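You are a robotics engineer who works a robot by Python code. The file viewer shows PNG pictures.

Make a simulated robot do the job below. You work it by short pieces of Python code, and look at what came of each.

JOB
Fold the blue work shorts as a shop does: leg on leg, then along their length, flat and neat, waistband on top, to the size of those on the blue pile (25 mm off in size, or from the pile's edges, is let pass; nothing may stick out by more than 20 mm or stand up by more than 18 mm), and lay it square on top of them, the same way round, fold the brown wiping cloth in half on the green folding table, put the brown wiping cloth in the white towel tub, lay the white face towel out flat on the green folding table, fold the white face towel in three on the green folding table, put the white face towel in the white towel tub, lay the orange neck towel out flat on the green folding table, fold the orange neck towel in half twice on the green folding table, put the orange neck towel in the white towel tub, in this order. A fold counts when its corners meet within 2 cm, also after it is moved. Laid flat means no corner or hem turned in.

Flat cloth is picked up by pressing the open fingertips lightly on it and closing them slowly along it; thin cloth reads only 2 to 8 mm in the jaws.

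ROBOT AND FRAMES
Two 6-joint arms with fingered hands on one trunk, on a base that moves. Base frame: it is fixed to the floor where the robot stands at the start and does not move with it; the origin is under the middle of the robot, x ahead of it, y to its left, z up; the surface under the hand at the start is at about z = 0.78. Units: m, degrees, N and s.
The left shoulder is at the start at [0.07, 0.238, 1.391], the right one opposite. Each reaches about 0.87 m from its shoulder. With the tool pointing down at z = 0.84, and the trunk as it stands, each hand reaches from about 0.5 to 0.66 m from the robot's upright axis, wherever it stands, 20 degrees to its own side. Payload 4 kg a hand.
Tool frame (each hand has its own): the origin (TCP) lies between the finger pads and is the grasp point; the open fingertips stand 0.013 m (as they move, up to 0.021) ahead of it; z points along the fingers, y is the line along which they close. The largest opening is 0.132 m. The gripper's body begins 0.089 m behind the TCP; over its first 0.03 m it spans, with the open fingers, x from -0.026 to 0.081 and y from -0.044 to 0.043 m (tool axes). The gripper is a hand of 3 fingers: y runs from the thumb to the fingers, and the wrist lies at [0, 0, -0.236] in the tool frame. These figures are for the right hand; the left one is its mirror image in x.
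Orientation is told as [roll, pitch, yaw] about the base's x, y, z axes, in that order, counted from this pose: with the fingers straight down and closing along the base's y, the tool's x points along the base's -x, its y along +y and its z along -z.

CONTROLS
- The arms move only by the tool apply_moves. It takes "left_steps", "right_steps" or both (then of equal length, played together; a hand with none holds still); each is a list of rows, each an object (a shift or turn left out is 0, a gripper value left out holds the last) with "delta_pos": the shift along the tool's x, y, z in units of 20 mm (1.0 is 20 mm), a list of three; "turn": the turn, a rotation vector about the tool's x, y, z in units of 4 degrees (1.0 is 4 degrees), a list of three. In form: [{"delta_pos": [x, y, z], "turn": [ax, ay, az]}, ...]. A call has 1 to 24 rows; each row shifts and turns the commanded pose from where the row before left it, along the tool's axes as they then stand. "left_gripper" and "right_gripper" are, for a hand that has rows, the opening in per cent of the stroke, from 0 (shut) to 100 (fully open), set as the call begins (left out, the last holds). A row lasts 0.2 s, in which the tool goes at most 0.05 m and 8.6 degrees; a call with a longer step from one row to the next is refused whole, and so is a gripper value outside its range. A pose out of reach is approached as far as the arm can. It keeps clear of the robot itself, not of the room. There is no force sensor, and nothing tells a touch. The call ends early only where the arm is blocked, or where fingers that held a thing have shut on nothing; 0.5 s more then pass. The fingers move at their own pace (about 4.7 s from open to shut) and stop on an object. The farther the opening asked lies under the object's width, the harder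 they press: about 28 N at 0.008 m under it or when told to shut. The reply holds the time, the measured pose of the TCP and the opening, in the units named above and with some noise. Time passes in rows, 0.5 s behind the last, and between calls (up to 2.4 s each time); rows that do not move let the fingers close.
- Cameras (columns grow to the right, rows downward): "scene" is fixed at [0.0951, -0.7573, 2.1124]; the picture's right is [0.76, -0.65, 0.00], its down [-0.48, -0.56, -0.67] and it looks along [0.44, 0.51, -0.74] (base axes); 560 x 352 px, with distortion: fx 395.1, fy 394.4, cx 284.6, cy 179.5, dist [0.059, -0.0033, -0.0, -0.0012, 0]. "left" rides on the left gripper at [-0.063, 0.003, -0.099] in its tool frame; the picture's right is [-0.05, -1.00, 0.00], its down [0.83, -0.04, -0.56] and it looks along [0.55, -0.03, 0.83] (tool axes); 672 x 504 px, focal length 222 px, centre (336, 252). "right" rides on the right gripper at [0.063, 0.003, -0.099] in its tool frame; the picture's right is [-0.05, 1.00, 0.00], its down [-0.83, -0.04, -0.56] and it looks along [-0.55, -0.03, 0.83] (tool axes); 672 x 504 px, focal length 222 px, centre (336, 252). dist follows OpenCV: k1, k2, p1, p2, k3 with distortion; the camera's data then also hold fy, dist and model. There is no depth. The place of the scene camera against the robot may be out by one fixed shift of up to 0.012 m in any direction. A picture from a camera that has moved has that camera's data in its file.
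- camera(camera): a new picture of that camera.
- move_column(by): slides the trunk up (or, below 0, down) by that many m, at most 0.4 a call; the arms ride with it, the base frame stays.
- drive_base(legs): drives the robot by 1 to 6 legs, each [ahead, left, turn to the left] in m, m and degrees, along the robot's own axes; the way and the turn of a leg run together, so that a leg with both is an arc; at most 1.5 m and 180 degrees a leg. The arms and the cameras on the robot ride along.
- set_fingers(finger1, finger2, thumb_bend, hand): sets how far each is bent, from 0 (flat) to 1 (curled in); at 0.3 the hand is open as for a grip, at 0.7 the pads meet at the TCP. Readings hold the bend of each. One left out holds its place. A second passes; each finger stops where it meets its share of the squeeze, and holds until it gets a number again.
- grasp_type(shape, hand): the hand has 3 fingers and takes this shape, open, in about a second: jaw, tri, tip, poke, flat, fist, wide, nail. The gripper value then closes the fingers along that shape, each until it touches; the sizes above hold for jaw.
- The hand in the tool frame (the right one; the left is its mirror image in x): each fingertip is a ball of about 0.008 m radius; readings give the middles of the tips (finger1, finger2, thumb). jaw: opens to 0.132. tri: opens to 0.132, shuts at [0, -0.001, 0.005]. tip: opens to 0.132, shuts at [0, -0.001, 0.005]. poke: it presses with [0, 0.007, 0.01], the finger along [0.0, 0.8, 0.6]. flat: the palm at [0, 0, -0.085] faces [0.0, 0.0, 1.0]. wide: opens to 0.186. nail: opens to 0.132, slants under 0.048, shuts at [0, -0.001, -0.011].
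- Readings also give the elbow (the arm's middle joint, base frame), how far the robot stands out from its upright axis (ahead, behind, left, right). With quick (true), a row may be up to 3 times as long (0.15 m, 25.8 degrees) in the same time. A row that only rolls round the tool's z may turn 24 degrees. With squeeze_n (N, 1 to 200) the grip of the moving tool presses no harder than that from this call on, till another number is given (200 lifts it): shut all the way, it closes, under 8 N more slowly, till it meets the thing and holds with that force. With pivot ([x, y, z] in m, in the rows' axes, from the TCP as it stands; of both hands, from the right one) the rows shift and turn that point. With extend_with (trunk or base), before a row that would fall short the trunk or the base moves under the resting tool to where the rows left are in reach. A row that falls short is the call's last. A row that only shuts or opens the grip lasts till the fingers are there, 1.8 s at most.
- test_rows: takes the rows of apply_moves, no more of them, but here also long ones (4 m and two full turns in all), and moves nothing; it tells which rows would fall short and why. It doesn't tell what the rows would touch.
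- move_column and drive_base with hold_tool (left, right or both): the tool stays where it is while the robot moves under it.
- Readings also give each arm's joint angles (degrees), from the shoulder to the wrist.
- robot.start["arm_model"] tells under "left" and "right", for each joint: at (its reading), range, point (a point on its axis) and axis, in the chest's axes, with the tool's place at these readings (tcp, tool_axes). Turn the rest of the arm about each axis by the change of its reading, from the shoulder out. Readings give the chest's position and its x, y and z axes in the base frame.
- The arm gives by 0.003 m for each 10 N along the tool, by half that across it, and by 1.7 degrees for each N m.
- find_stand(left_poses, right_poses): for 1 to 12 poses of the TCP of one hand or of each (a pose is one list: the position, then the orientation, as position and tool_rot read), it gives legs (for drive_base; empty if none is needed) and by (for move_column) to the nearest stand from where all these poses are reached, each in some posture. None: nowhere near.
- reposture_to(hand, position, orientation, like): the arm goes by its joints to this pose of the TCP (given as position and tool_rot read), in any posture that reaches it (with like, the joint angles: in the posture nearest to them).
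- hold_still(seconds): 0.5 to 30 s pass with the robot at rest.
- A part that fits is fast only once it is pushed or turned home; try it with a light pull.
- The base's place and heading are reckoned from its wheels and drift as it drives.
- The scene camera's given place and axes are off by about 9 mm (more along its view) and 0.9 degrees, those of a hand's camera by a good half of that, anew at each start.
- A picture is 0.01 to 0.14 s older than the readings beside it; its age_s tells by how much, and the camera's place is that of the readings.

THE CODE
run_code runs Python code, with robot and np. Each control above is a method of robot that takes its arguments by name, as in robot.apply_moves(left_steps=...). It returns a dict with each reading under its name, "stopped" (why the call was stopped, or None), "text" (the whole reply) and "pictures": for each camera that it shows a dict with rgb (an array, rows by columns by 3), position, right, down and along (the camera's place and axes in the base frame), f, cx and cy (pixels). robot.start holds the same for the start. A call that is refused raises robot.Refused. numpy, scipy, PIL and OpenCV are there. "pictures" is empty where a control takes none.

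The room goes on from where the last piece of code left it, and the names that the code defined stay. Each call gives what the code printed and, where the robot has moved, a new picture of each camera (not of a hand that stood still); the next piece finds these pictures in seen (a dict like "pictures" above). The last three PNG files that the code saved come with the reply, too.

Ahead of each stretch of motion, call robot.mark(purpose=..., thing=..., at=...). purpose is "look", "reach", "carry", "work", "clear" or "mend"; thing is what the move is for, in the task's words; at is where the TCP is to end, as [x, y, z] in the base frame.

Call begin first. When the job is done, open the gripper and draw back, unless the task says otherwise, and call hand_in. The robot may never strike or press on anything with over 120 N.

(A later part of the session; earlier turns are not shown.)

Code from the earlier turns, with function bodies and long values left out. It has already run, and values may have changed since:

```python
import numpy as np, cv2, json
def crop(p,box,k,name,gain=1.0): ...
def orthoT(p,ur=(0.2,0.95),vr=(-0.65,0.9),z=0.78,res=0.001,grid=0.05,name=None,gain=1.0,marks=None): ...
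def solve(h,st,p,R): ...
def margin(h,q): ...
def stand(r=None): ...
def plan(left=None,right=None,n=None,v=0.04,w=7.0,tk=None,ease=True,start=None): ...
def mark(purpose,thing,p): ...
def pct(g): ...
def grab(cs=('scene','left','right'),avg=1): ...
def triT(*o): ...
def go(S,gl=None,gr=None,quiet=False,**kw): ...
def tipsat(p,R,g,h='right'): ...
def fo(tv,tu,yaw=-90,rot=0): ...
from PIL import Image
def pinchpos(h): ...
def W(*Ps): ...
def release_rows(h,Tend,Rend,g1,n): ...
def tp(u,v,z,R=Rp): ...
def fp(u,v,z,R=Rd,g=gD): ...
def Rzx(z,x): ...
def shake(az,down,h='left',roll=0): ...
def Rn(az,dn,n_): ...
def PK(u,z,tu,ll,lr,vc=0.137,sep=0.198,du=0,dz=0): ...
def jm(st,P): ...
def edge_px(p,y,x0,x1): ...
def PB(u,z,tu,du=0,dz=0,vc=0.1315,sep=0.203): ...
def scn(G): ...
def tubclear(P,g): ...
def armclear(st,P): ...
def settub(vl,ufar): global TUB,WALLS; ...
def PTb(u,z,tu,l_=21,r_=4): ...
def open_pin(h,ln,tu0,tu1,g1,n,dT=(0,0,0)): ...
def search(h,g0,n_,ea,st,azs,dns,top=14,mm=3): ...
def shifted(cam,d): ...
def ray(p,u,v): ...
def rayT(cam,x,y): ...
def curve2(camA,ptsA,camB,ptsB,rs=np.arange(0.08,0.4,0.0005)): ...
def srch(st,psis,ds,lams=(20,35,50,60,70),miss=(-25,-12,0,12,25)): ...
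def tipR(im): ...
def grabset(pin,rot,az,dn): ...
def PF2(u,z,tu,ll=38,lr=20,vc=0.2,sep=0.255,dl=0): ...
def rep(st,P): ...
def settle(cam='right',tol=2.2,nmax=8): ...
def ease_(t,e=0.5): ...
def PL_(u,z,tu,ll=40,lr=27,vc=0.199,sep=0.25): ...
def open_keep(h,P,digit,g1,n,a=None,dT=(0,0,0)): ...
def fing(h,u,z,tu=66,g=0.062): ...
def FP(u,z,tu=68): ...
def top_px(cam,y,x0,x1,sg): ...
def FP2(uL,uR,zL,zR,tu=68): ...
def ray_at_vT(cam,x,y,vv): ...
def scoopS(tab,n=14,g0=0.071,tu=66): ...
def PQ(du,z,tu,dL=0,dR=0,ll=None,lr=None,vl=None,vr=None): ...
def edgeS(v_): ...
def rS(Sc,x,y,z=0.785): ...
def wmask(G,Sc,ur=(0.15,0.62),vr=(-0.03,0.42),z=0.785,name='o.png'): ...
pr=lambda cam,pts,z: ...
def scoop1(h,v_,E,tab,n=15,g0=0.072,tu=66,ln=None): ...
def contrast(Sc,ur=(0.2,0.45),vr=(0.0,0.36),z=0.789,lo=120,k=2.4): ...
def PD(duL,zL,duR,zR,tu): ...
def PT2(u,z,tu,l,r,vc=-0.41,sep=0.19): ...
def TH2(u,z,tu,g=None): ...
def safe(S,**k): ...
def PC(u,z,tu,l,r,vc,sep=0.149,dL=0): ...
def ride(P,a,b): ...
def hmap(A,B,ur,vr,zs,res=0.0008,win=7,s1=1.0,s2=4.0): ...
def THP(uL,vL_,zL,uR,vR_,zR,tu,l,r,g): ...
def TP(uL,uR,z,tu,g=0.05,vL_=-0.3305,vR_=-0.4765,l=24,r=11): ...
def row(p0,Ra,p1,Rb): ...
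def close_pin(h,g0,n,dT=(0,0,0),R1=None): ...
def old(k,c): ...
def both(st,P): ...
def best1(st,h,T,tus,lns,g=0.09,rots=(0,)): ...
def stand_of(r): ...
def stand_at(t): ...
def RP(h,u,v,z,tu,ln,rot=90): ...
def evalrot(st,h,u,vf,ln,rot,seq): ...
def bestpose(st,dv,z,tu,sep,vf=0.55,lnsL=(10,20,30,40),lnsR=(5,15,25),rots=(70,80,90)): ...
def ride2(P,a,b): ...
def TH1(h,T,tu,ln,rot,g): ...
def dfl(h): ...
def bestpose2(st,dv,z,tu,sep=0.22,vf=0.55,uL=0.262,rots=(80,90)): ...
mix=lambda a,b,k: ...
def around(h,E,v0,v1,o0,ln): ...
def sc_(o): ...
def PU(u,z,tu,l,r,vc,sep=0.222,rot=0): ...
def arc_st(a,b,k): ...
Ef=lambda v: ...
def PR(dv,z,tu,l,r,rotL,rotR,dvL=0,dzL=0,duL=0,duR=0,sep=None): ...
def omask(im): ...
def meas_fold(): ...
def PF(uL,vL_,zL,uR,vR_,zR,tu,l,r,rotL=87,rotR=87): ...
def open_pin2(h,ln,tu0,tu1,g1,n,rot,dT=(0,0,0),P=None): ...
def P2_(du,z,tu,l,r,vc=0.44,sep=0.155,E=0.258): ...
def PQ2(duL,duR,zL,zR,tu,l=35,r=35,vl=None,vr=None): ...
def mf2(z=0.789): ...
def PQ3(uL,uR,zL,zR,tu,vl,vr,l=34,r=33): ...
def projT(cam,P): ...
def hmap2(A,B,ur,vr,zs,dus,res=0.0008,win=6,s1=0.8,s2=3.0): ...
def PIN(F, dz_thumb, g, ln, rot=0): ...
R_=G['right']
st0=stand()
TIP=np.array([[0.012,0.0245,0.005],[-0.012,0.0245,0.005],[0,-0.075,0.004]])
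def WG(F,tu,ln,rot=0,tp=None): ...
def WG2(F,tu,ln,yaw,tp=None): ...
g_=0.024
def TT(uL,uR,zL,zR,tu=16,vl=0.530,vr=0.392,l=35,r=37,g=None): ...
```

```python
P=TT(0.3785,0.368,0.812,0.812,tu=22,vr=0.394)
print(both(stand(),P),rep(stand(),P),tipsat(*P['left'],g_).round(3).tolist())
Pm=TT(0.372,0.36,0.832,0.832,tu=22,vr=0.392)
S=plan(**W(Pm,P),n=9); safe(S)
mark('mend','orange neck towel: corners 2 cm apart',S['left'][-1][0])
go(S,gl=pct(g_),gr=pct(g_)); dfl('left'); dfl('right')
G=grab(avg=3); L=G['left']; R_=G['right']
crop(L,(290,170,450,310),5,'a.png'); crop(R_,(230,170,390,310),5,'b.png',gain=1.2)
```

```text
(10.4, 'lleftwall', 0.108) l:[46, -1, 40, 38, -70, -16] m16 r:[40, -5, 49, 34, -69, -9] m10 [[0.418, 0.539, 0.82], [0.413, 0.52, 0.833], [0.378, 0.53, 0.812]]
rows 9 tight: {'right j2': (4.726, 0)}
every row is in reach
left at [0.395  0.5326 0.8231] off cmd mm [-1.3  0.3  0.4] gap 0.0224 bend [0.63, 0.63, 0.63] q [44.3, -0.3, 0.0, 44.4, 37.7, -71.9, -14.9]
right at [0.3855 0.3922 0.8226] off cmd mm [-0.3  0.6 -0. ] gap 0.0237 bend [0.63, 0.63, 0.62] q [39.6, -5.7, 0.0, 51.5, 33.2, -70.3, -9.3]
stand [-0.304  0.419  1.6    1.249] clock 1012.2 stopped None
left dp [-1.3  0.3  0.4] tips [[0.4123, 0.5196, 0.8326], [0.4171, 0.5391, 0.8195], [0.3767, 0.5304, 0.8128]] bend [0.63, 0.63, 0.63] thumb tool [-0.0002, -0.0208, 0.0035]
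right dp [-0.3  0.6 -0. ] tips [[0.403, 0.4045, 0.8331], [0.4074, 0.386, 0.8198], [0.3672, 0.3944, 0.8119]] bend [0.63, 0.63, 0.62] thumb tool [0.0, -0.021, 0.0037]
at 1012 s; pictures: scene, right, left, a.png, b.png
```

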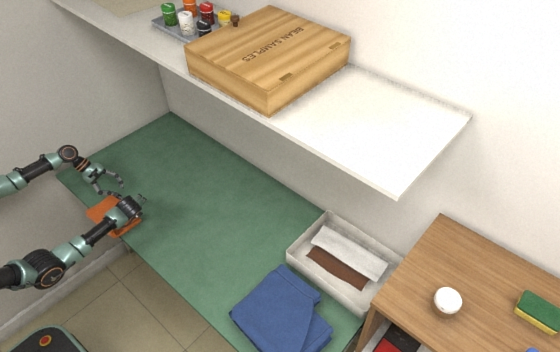

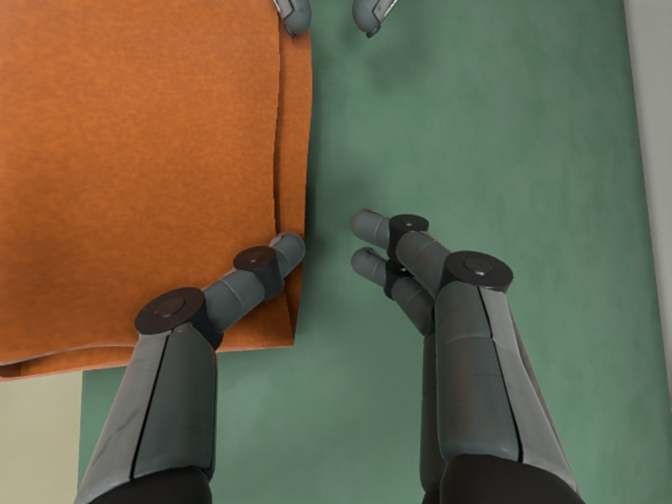

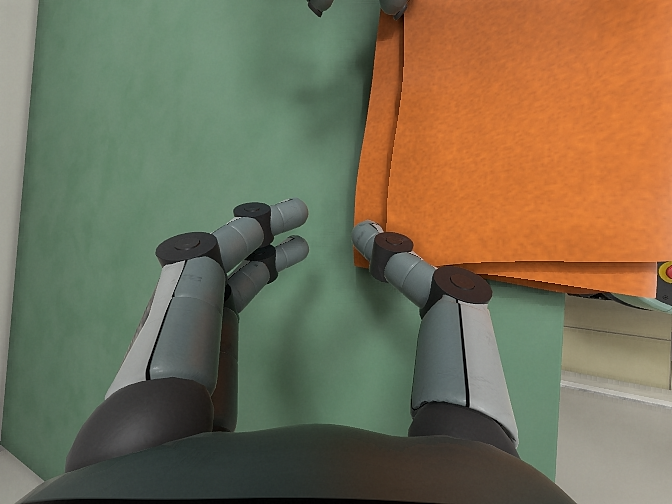

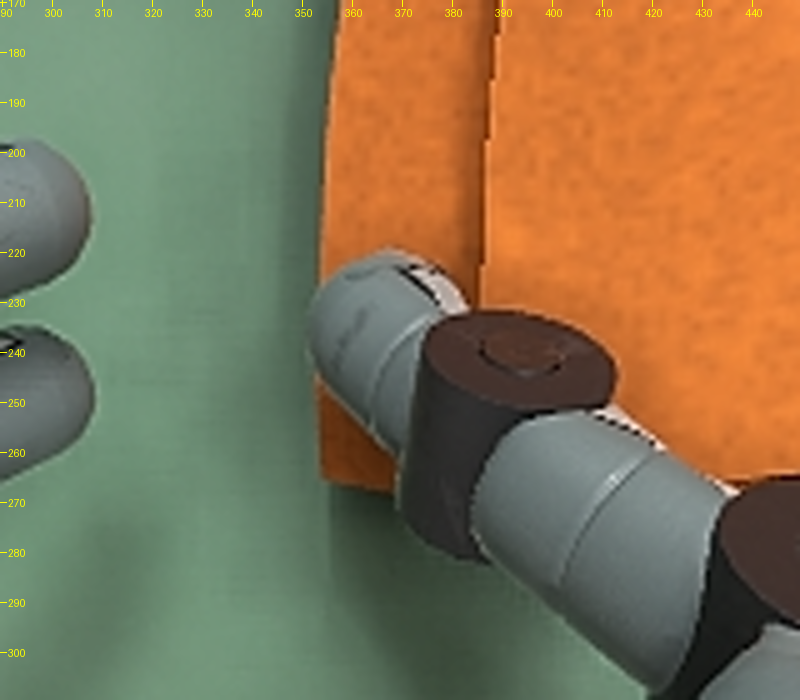

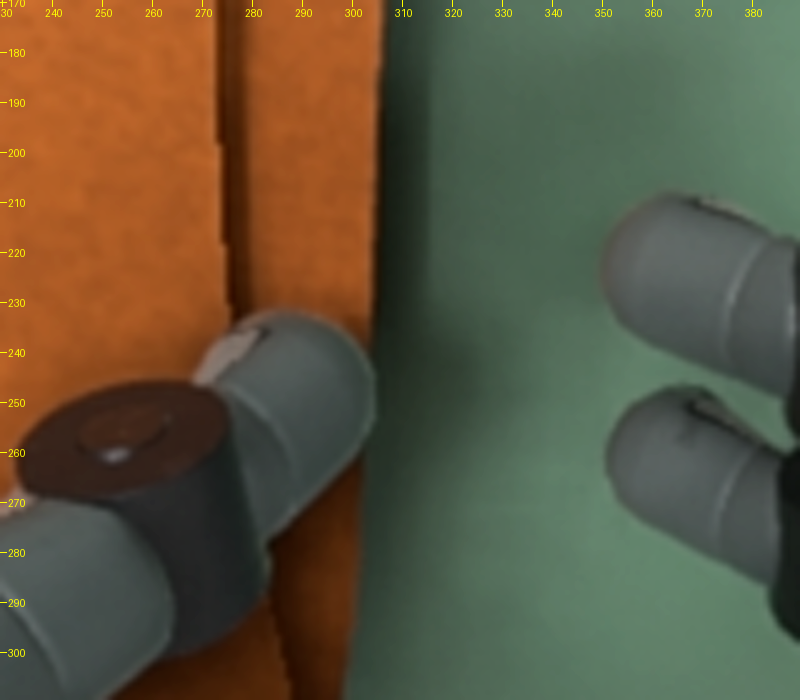

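```python
P1=TT(0.3795,0.3685,0.8025,0.803,tu=22,vr=0.394); P2=TT(0.363,0.356,0.803,0.8035,tu=22,vr=0.394)
S1=plan(**W(P1),n=3); S2=plan(**W(P2),start=P1,n=5)
S={h:S1[h]+S2[h] for h in S1}; safe(S)
go(S,quiet=True); dfl('left'); dfl('right')
G=grab(avg=3); L=G['left']; R_=G['right']
crop(L,(290,170,450,310),5,'a.png'); crop(R_,(230,170,390,310),5,'b.png',gain=1.2)
```

```text
rows 8 tight: {'right j2': (9.403, 7)}
every row is in reach
left dp [-0.7  0.4  0.3] tips [[0.3974, 0.5197, 0.8235], [0.4022, 0.5392, 0.8104], [0.3618, 0.5304, 0.8037]] bend [0.63, 0.63, 0.63] thumb tool [-0.0002, -0.0208, 0.0035]
right dp [-0.1  0.9 -0.3] tips [[0.3912, 0.4048, 0.8243], [0.3956, 0.3862, 0.811], [0.3554, 0.3946, 0.8031]] bend [0.63, 0.63, 0.63] thumb tool [0.0, -0.021, 0.0037]
at 1014 s; pictures: scene, right, left, a.png, b.png
```

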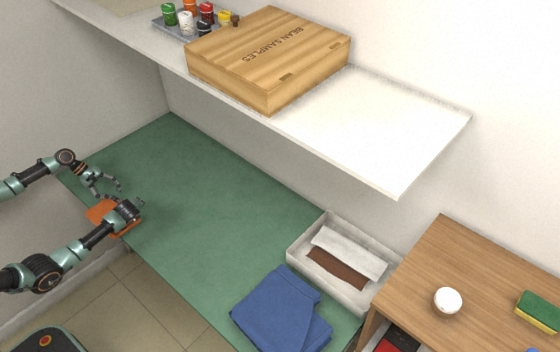

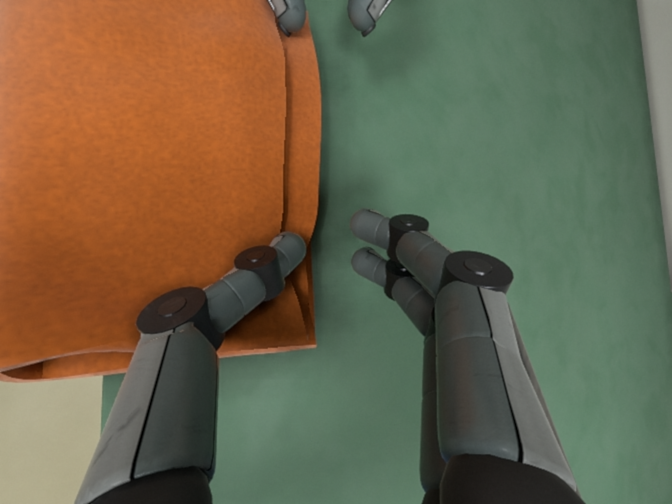

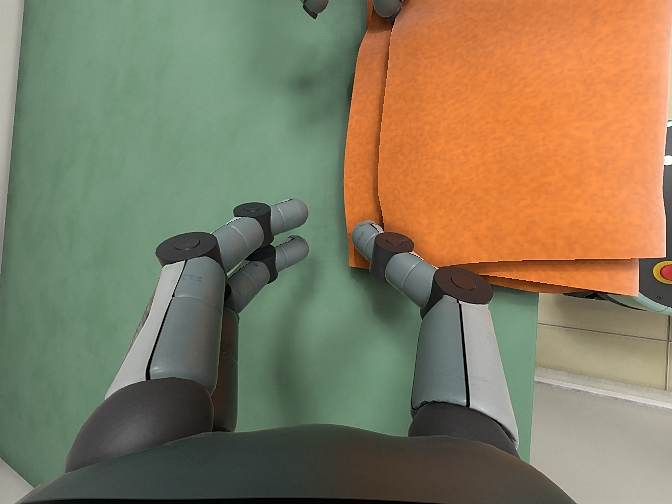

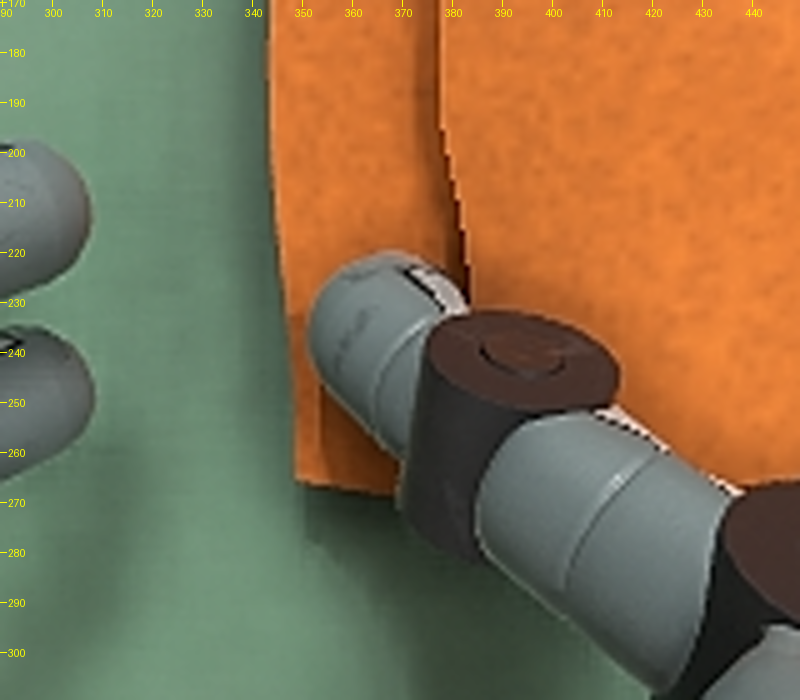

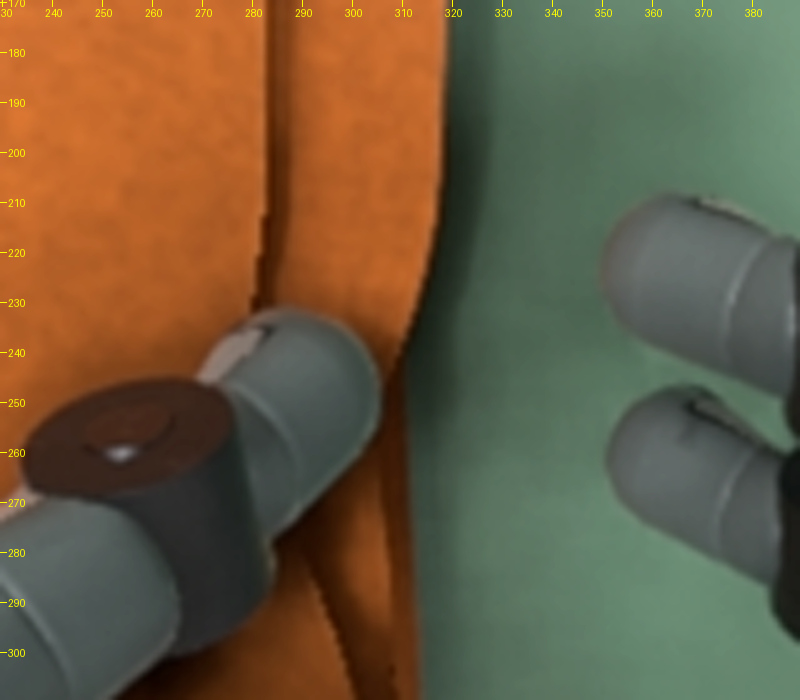

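```python
def hm3(dus=(0.003,0.004,0.005),zs=np.arange(0.78,0.85,0.001),ur=(0.2,0.42),vr=(0.31,0.58),zo=0.80):
    oo=hmap2(L,R_,ur,vr,zs,dus)
    Hs=np.array([o[1] for o in oo]); Ss=np.array([o[2] for o in oo]); k=Ss.argmax(0)
    H=np.take_along_axis(Hs,k[None],0)[0]; Sx=Ss.max(0)
    c=cv2.applyColorMap(np.clip((H-0.78)/0.05*255,0,255).astype(np.uint8),cv2.COLORMAP_JET)[:,:,::-1].copy(); c[Sx<0.33]=0
    O1=orthoT(L,ur,vr,z=zo,res=0.0008,grid=0.02); O2=orthoT(R_,ur,vr,z=zo,res=0.0008,grid=0.02)
    im=np.hstack([O1,O2,c]); Image.fromarray(im).resize((int(im.shape[1]*1.8),int(im.shape[0]*1.8)),Image.BICUBIC).save('a.png')
    us=np.arange(ur[0]+0.03,ur[1]-0.025,0.01); vs=np.arange(vr[1]-0.03,vr[0]+0.02,-0.02)
    print('v\\u  ',' '.join('%4d'%(u*1000+.5) for u in us))
    for v in vs:
        ij=lambda u:(int((ur[1]-u)/0.0008),int((vr[1]-v)/0.0008))
        print('%.3f'%v,' '.join(('%4d'%round((H[ij(u)]-0.781)*1000)) if Sx[ij(u)]>0.38 else '   .' for u in us))
hm3()
```

```text
0.003 0.156
0.004 0.213
0.005 0.153
v\u    230  240  250  260  270  280  290  300  310  320  330  340  350  360  370  380  390
0.550    .    .    .    .    .    .    .    .    .    .    .    .    .    .    .    .    .
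0.530    .    .    .    .    .    .    .    .    .    .    .   21   22    .    .    .    .
0.510    .    .    .    .    .    .    .    .   21   21   23   23   23   16   16   16    .
0.490    .    .    .    .   21   21   21   20   20   20   21   22   22   14   17   17   -1
0.470    .    .    .   19   20   21   21   20   20   20   20   21   22   17   17   17    3
0.450    .    .    .   19   20   20   21   20   20   20   21   22   22   18   17   17    3
0.430    .    .    .   19   19   19   19   20   20   20   21   22   23   16   16    6    2
0.410    .    .    .    .    .    .    .    .    .    .    .   21   19   15   15   10    .
0.390    .    .    .    .    .    .    .    .    .    .    .    .    .    .    .    .    .
0.370    .    .    .    .    .    .    .    .    .    .    .    .    .    .    .    .    .
0.350    .    .    .    .    .    .    .    .    .    .    .    .    .    .    .    .    .
at 1014 s; pictures: a.png
```

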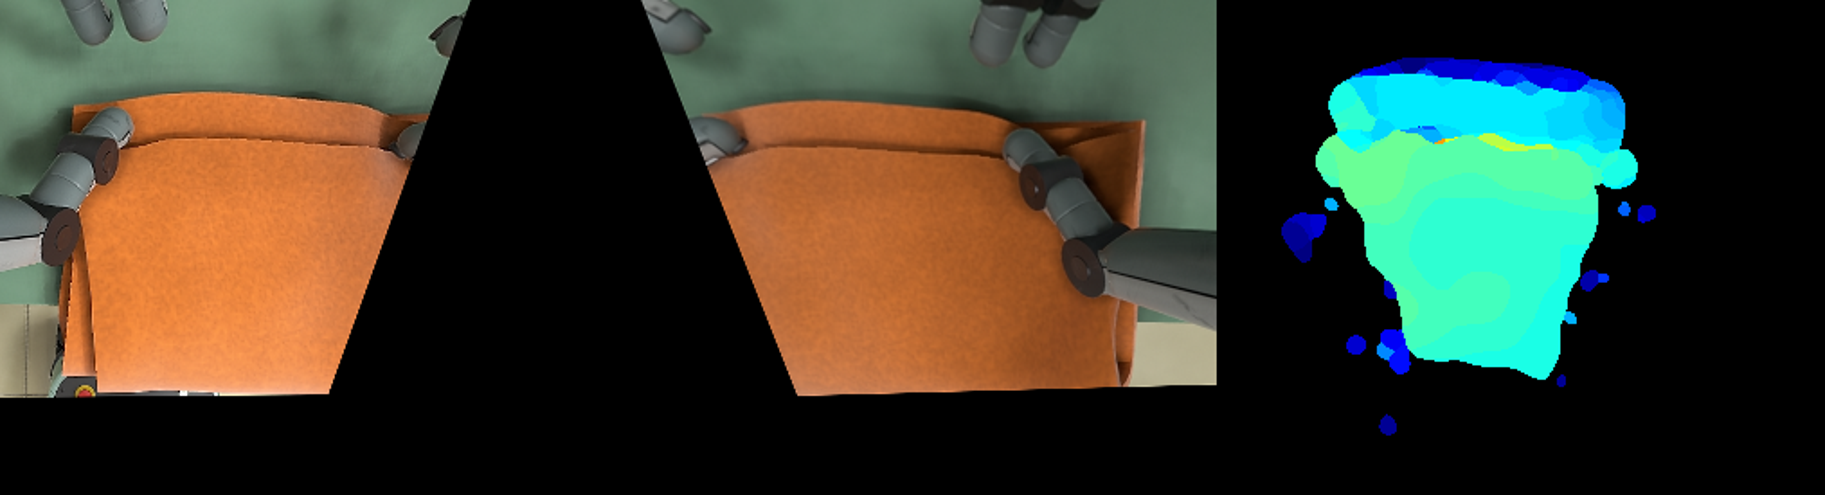

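```python
P3=TT(0.339,0.338,0.8032,0.8035,tu=21,vr=0.394)
S=plan(**W(P3),n=6); safe(S)
go(S,quiet=True); dfl('left'); dfl('right')
G=grab(avg=3); L=G['left']; R_=G['right']
hm3()
crop(L,(290,170,450,310),5,'b.png')
```

```text
rows 6 tight: {'right j2': (8.083, 5)}
every row is in reach
left dp [-0.9  0.3  0.1] tips [[0.3735, 0.5196, 0.8229], [0.3781, 0.5391, 0.8098], [0.337, 0.5298, 0.8023]] bend [0.63, 0.63, 0.63] thumb tool [0.0, -0.0219, 0.0047]
right dp [-0.6  1.1  0.1] tips [[0.3731, 0.4049, 0.824], [0.3772, 0.3864, 0.8106], [0.3362, 0.3953, 0.8024]] bend [0.63, 0.63, 0.62] thumb tool [-0.0002, -0.022, 0.0047]
0.003 0.173
0.004 0.211
0.005 0.149
v\u    230  240  250  260  270  280  290  300  310  320  330  340  350  360  370  380  390
0.550    .    .    .    .    .    .    0    .    .    .    .    .    .    .    .    .    .
0.530    .    .    .    .    .    .    .    .    .   21   22    .    .   11    3    .    .
0.510    .    .    9    .    .    .    .    .   23   22   21   17   17    9   11    .    .
0.490    .    .    .   19   22   23   23   22   22   22   22   16   17   17   11   -1    .
0.470    .    .    .    .   21   22   21   21   21   21   21   16   17   18    6   -1    .
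0.450    .    .    .    .   21   22   21   21   21   21   22   18   18   21    2   -1    .
0.430    .    .   12    .   22   22   22   21   21   21   22   25   16   16   14    .    .
0.410    .    .    .    .    .    .    .    .   21   20   19   16   16   18    .    .    .
0.390    .    .    .    .    .    .    .    .    .    .    .    .   11   14   10    .    .
0.370    .    .    .    .    .    .    .    .    .    .    .    .    2    .    4    .    .
0.350    .    .    .    .    .    .    .    .    .    .    .    .    .    .    .    .    .
at 1016 s; pictures: scene, right, left, a.png, b.png
```

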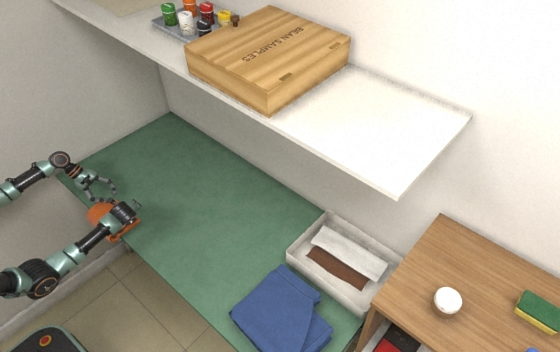

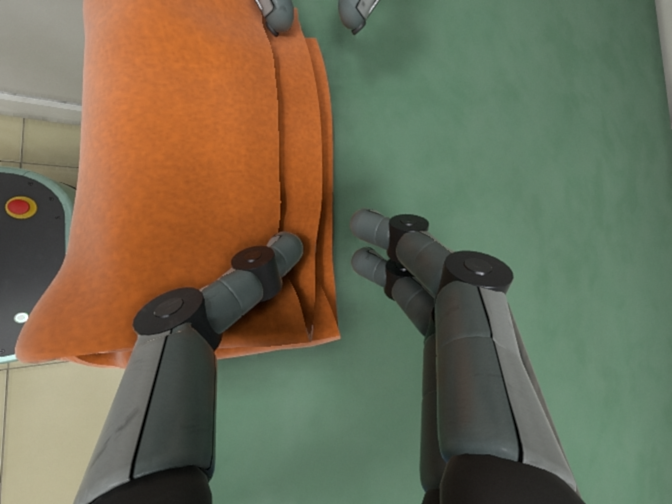

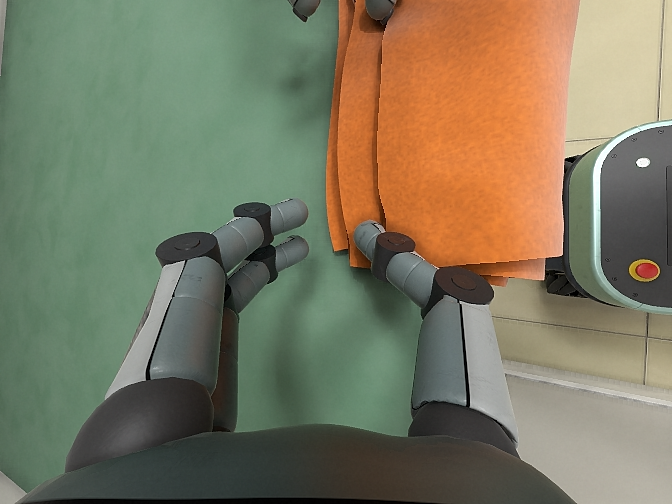

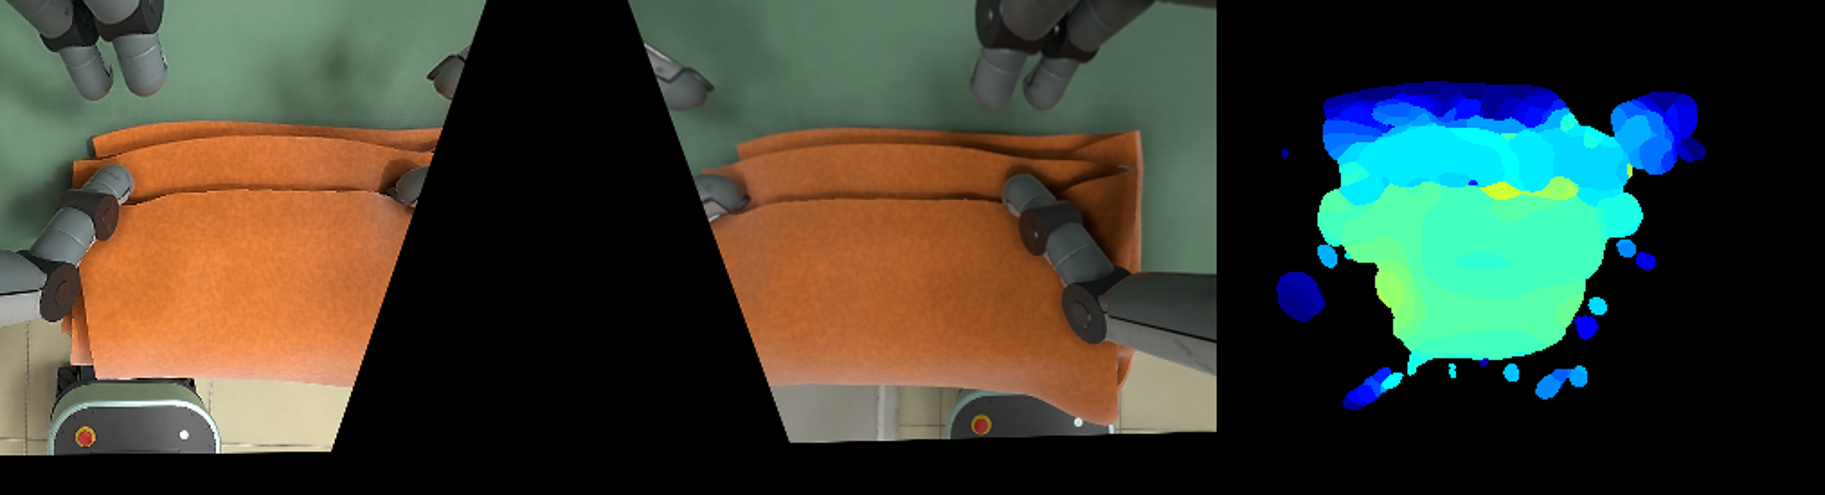

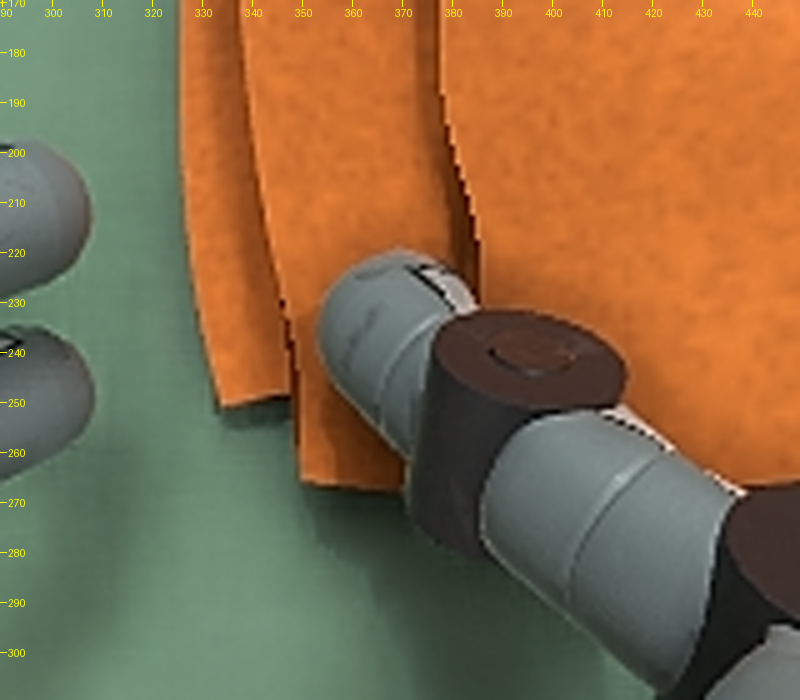

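```python
crop(R_,(240,0,370,100),8,'a.png',gain=1.5); crop(R_,(250,200,370,370),6,'b.png',gain=1.7); crop(L,(310,0,420,130),7,'c.png',gain=1.2)
```

```text
at 1016 s; pictures: a.png, b.png, c.png
```

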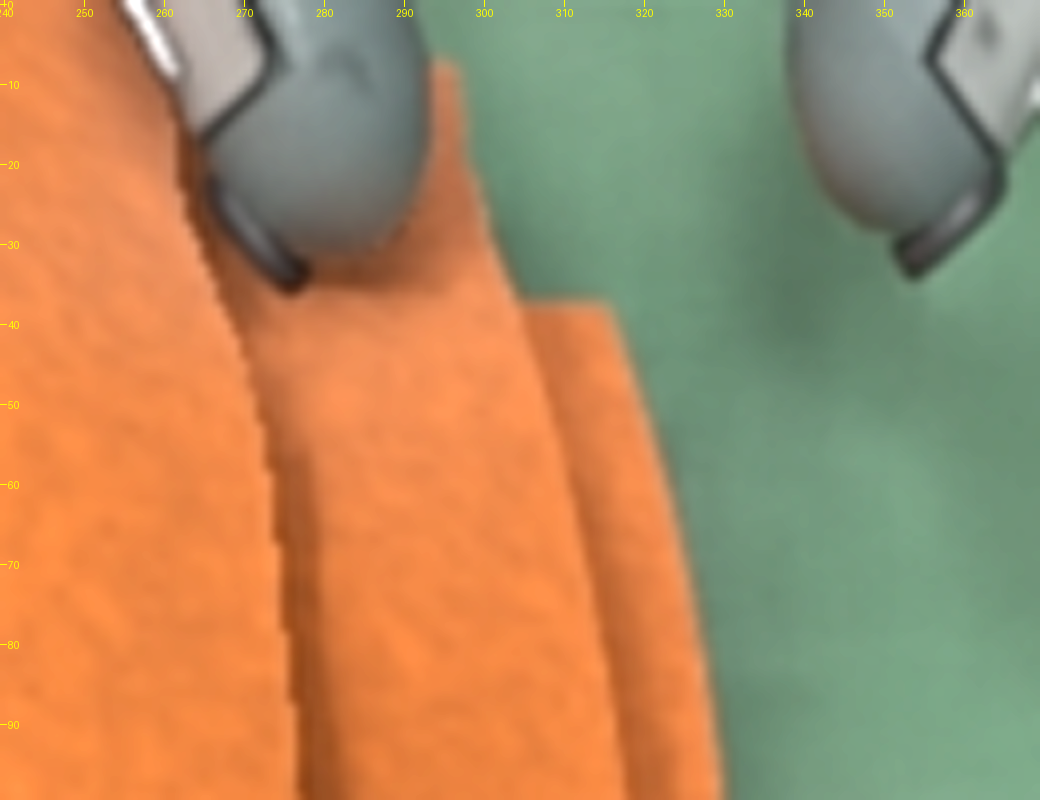

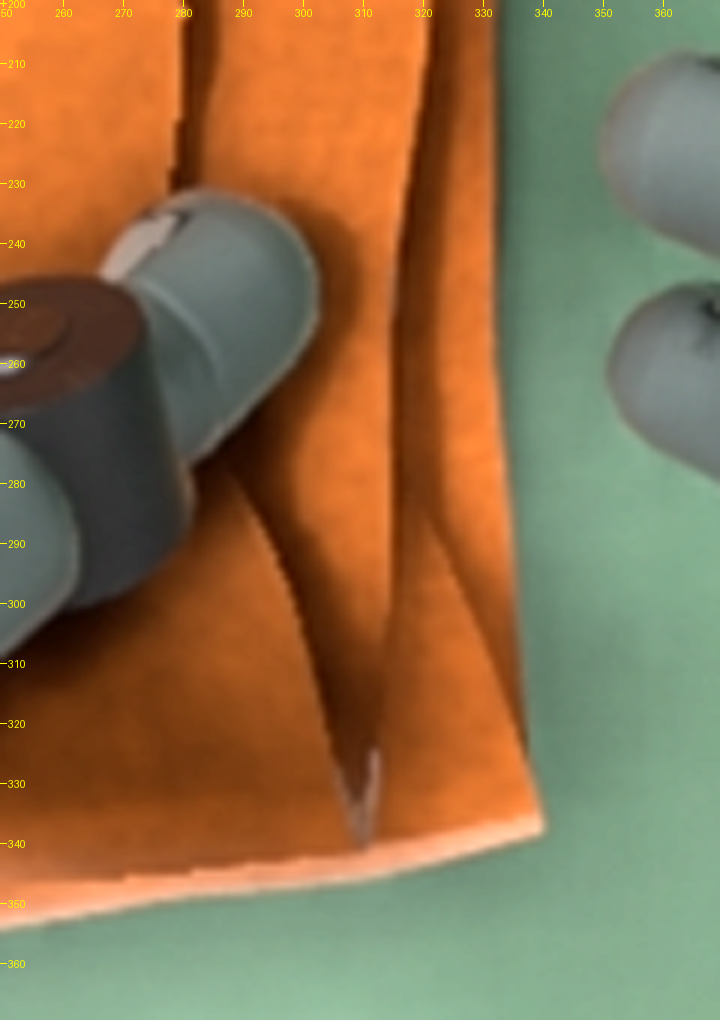

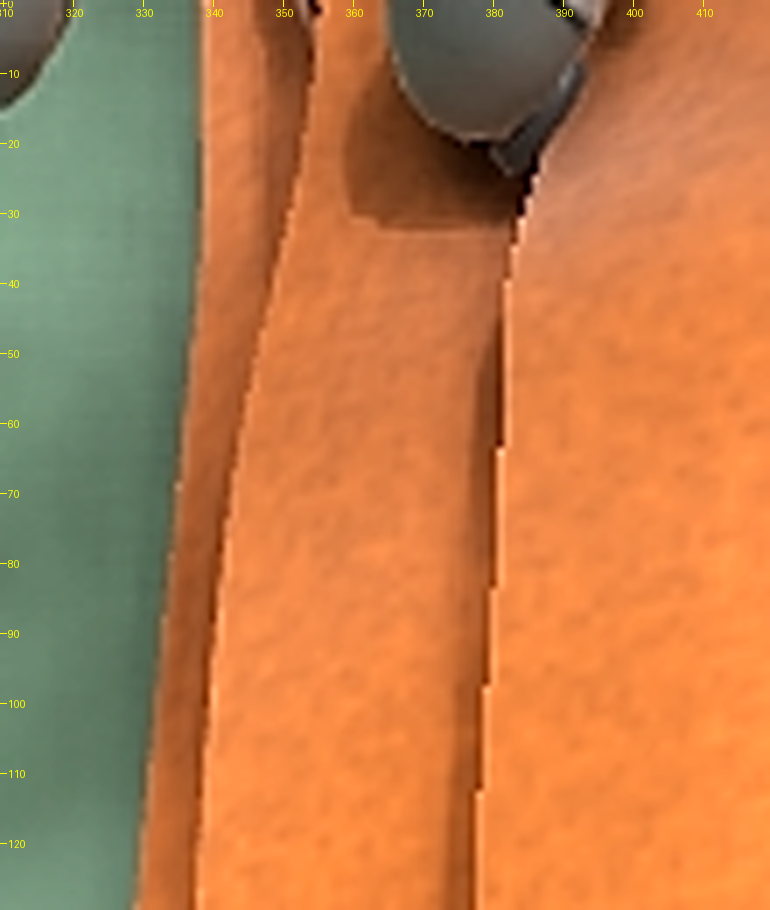

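```python
print('bare',triT((L,333.5,250.5),(R_,315.5,37.5)))
print('C',triT((L,349.5,266),(R_,296,7)))
print('right corners',pr(R_,[(340,337)],0.792),pr(R_,[(309.5,340)],0.803))
print('crease',pr(L,[(562,255),(563,180),(574,50)],0.785),'edge',pr(L,[(502,330),(503,400)],0.781))
crop(G['scene'],(70,180,160,260),11,'b.png',gain=1.2)
```

```text
bare (array([0.3615, 0.5387, 0.7874]), array([0.002, 0.002]))
C (array([0.3481, 0.5479, 0.7939]), array([0.0023, 0.0023]))
right corners [[0.365, 0.342]] [[0.344, 0.347]]
crease [[0.245, 0.537], [0.245, 0.5], [0.242, 0.434]] edge [[0.267, 0.578], [0.266, 0.615]]
at 1016 s; pictures: b.png
```

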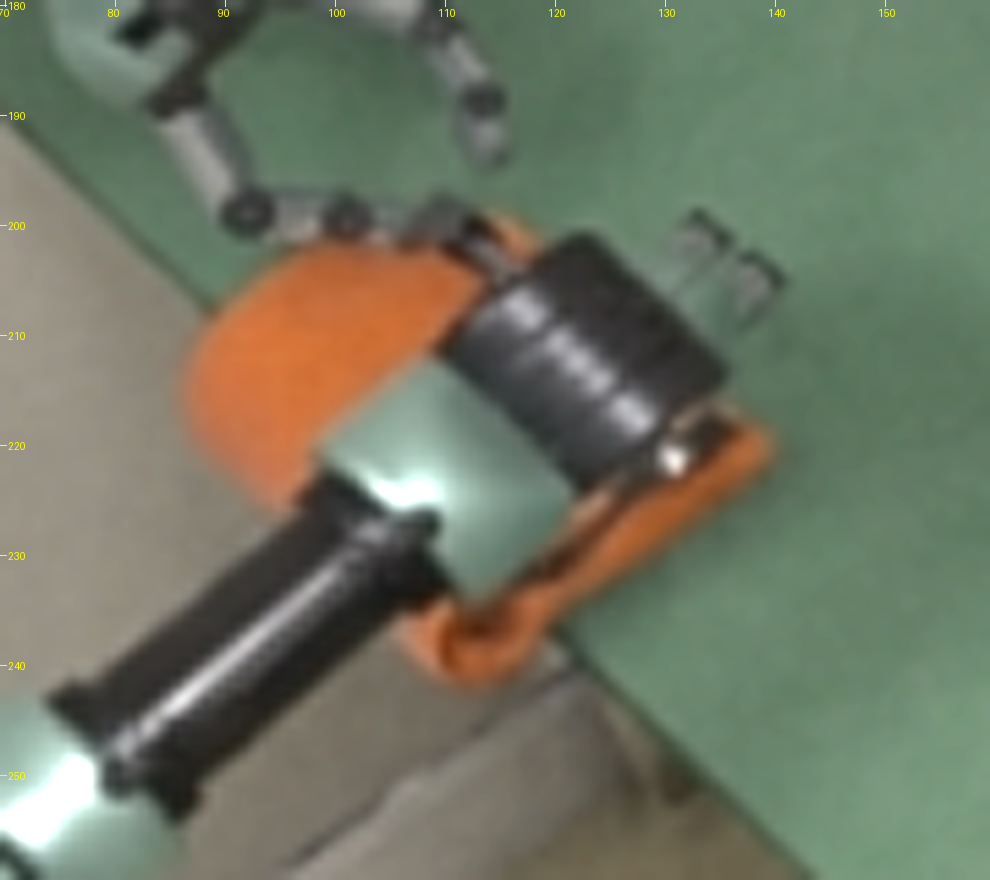

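```python
P3=TT(0.357,0.353,0.8025,0.8032,tu=21,vr=0.394)
S=plan(**W(P3),n=6); safe(S)
go(S,quiet=True); dfl('left'); dfl('right')
G=grab(avg=3); L=G['left']; R_=G['right']
hm3()
crop(L,(290,170,450,310),5,'b.png'); crop(R_,(240,0,370,100),7,'c.png',gain=1.5)
```

```text
rows 6 tight: {'right j2': (8.242, 0)}
every row is in reach
left dp [-1.4 -0.   0.2] tips [[0.391, 0.5192, 0.8223], [0.3956, 0.5388, 0.8091], [0.356, 0.53, 0.8022]] bend [0.63, 0.63, 0.62] thumb tool [0.0004, -0.0203, 0.0045]
right dp [-1.   0.9 -0.5] tips [[0.3877, 0.4047, 0.8231], [0.3918, 0.3862, 0.8097], [0.3515, 0.395, 0.8024]] bend [0.63, 0.63, 0.62] thumb tool [0.0001, -0.021, 0.0042]
0.003 0.114
0.004 0.196
0.005 0.187
v\u    230  240  250  260  270  280  290  300  310  320  330  340  350  360  370  380  390
0.550    .    .    .    .    .    .    .    .    0    .    .    .    .    .    .    .    .
0.530    .    .    .    .    .    .    .    .    2    .   14   22   22    .    .    .    .
0.510    .    .    .    .    .    .    .   22   22   22   22   22   16   18   12    0    .
0.490    .    .    .   20   22   22   22   21   21   22   22   17   17   18   18    3    .
0.470    .    .    .    .   21   22   21   20   21   21   22   17   17   18    9    1    .
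0.450    .    .    .    .   22   22   21   20   21   22   22   17   17   17    8    1    .
0.430    .    .   14    .    .   22   21   20   20   21   21    9   17   17    9    .    .
0.410    .    .    .    .    .   11    .    .    .    .   21   20   17   16   16    .    .
0.390    .    .    .    .    .    .    .    .    .    .    .    .    .    .    .    .    .
0.370    .    .    .    .    .    .    .    .    .    .    .    .    .    .    .    .    .
0.350    .    .    .    .    .    .    .    .    .    .    .    .    .    .    .    .    .
at 1017 s; pictures: scene, right, left, a.png, b.png, c.png
```

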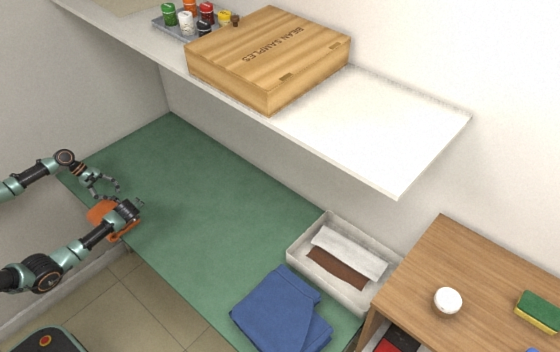

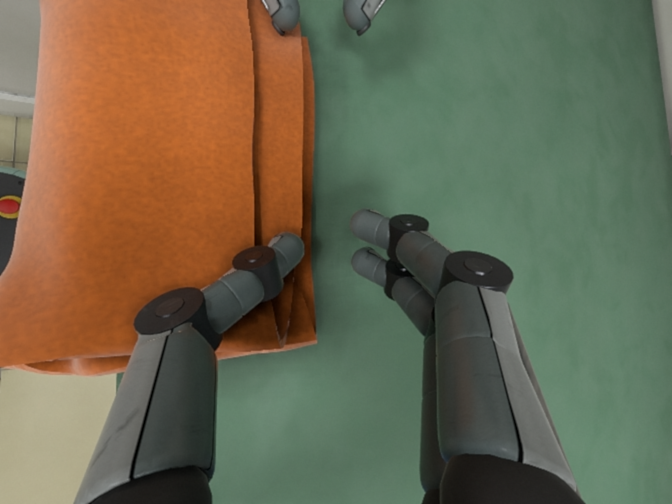

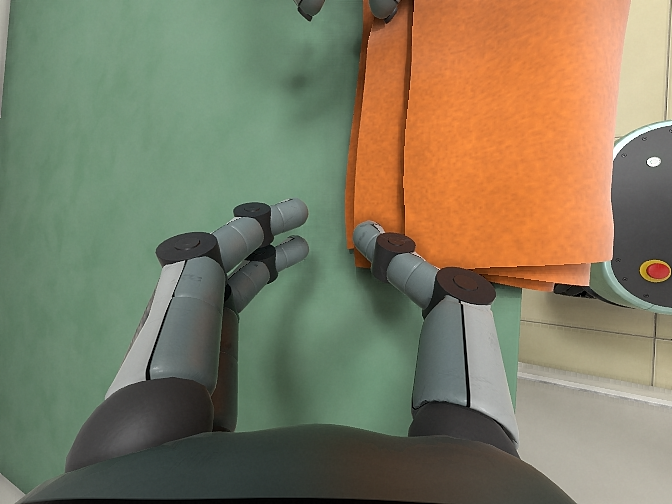

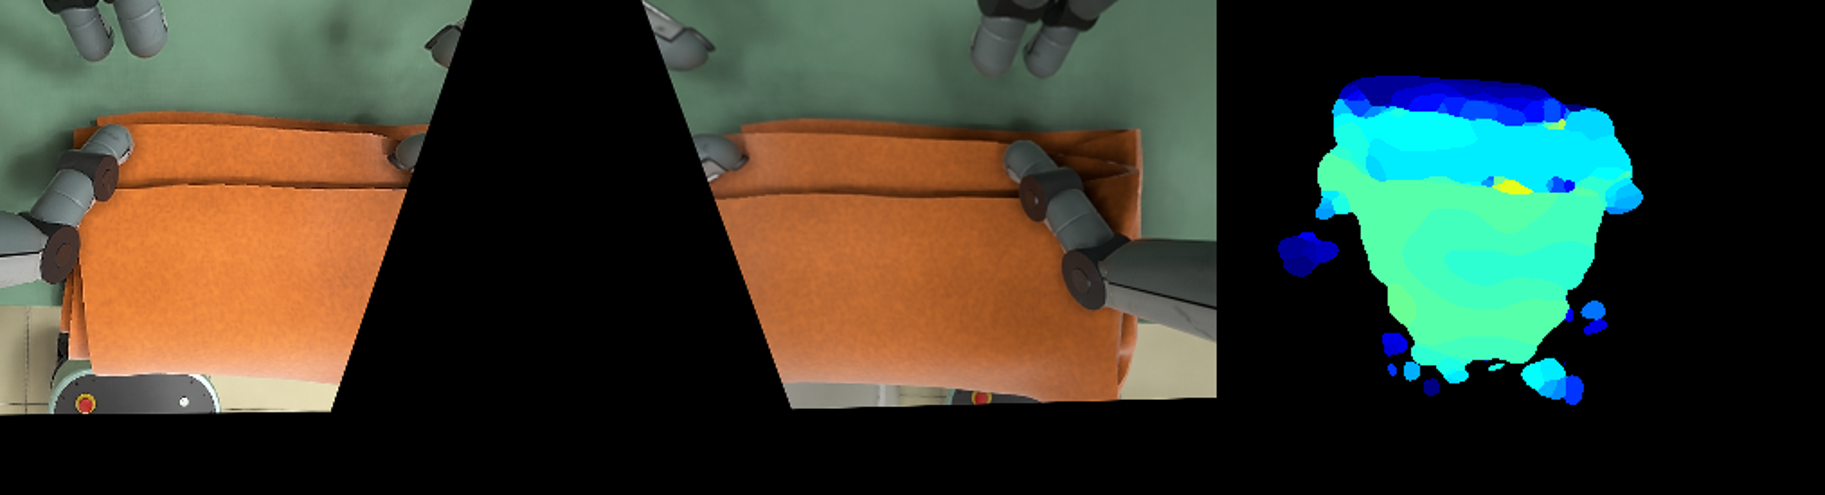

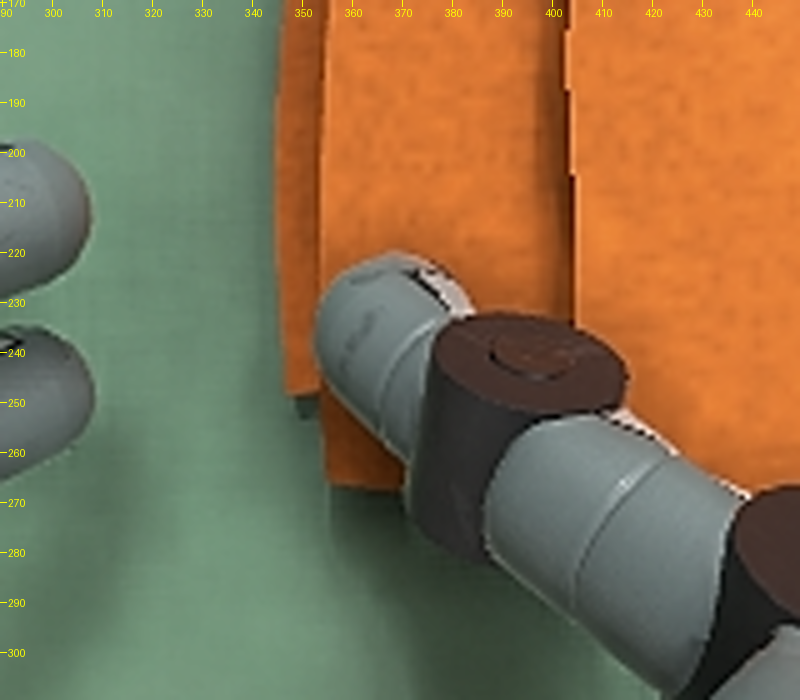

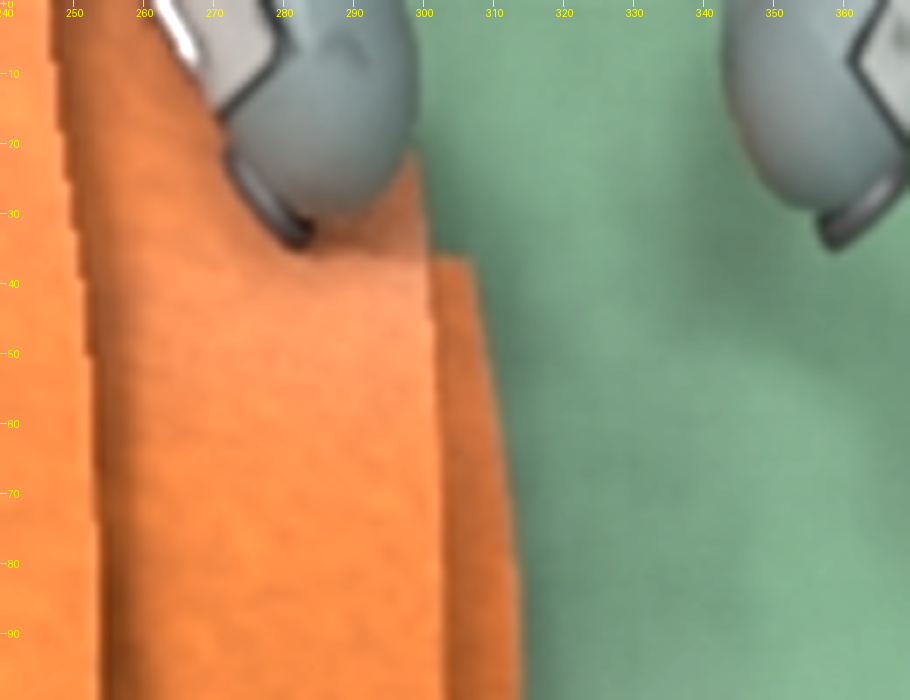

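```python
Pa=TT(0.368,0.362,0.8018,0.8028,tu=22,vr=0.394); Pb=TT(0.379,0.370,0.7995,0.8015,tu=23,vr=0.394)
S=plan(**W(Pa,Pb),n=7); safe(S)
go(S,quiet=True); dfl('left'); dfl('right')
G=grab(avg=3); L=G['left']; R_=G['right']
hm3()
crop(L,(290,170,450,310),5,'b.png'); crop(R_,(240,0,370,100),7,'c.png',gain=1.5)
```

```text
rows 7 tight: {'right j2': (9.546, 0)}
every row is in reach
left dp [-0.8 -0.1 -0.2] tips [[0.4129, 0.5192, 0.8201], [0.4179, 0.5387, 0.8071], [0.378, 0.529, 0.7988]] bend [0.63, 0.63, 0.63] thumb tool [-0.0005, -0.0208, 0.0048]
right dp [-0.3  0.4 -0.1] tips [[0.4047, 0.4043, 0.823], [0.4092, 0.3858, 0.8099], [0.3692, 0.3945, 0.8012]] bend [0.63, 0.63, 0.62] thumb tool [0.0001, -0.021, 0.0042]
0.003 0.184
0.004 0.214
0.005 0.182
v\u    230  240  250  260  270  280  290  300  310  320  330  340  350  360  370  380  390
0.550    .    .    .    .    .    .    .    .    .    .    .    .    .    .    .    .    .
0.530    .    .    .    .    .    .    .    .    .    .    0    0   13   20   16    .    .
0.510    .    .   -1    .    .    .    .    .    .    .    4   22   17   17   17    9    .
0.490    .    .    2    7   22    .   22   21   21   21   21   16   17   17   16    6    .
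0.470    .    .    4   16   22   22   21   20   20   21   21   16   17   17    6   -1    .
0.450    .    .    3   11   22   22   21   20   21   22   22   27   17   17    4    2    .
0.430    .    .   -1    4    .    .    .    .   20   21   21   22   17   17   11    .    .
0.410    .    .    .    .    .    .    .    .    .    .    6   -1   16   16   12    .    .
0.390    .    .    .    .    .    .    .    .    .    .    .    .    .    .    .    .    .
0.370    .    .    .    .    .    .    .    .    .    .    .    .    .    .    .    .    .
0.350    .    .    .    .    .    .    .    .    .    .    .    .    .    .    .    .    .
at 1019 s; pictures: scene, right, left, a.png, b.png, c.png
```

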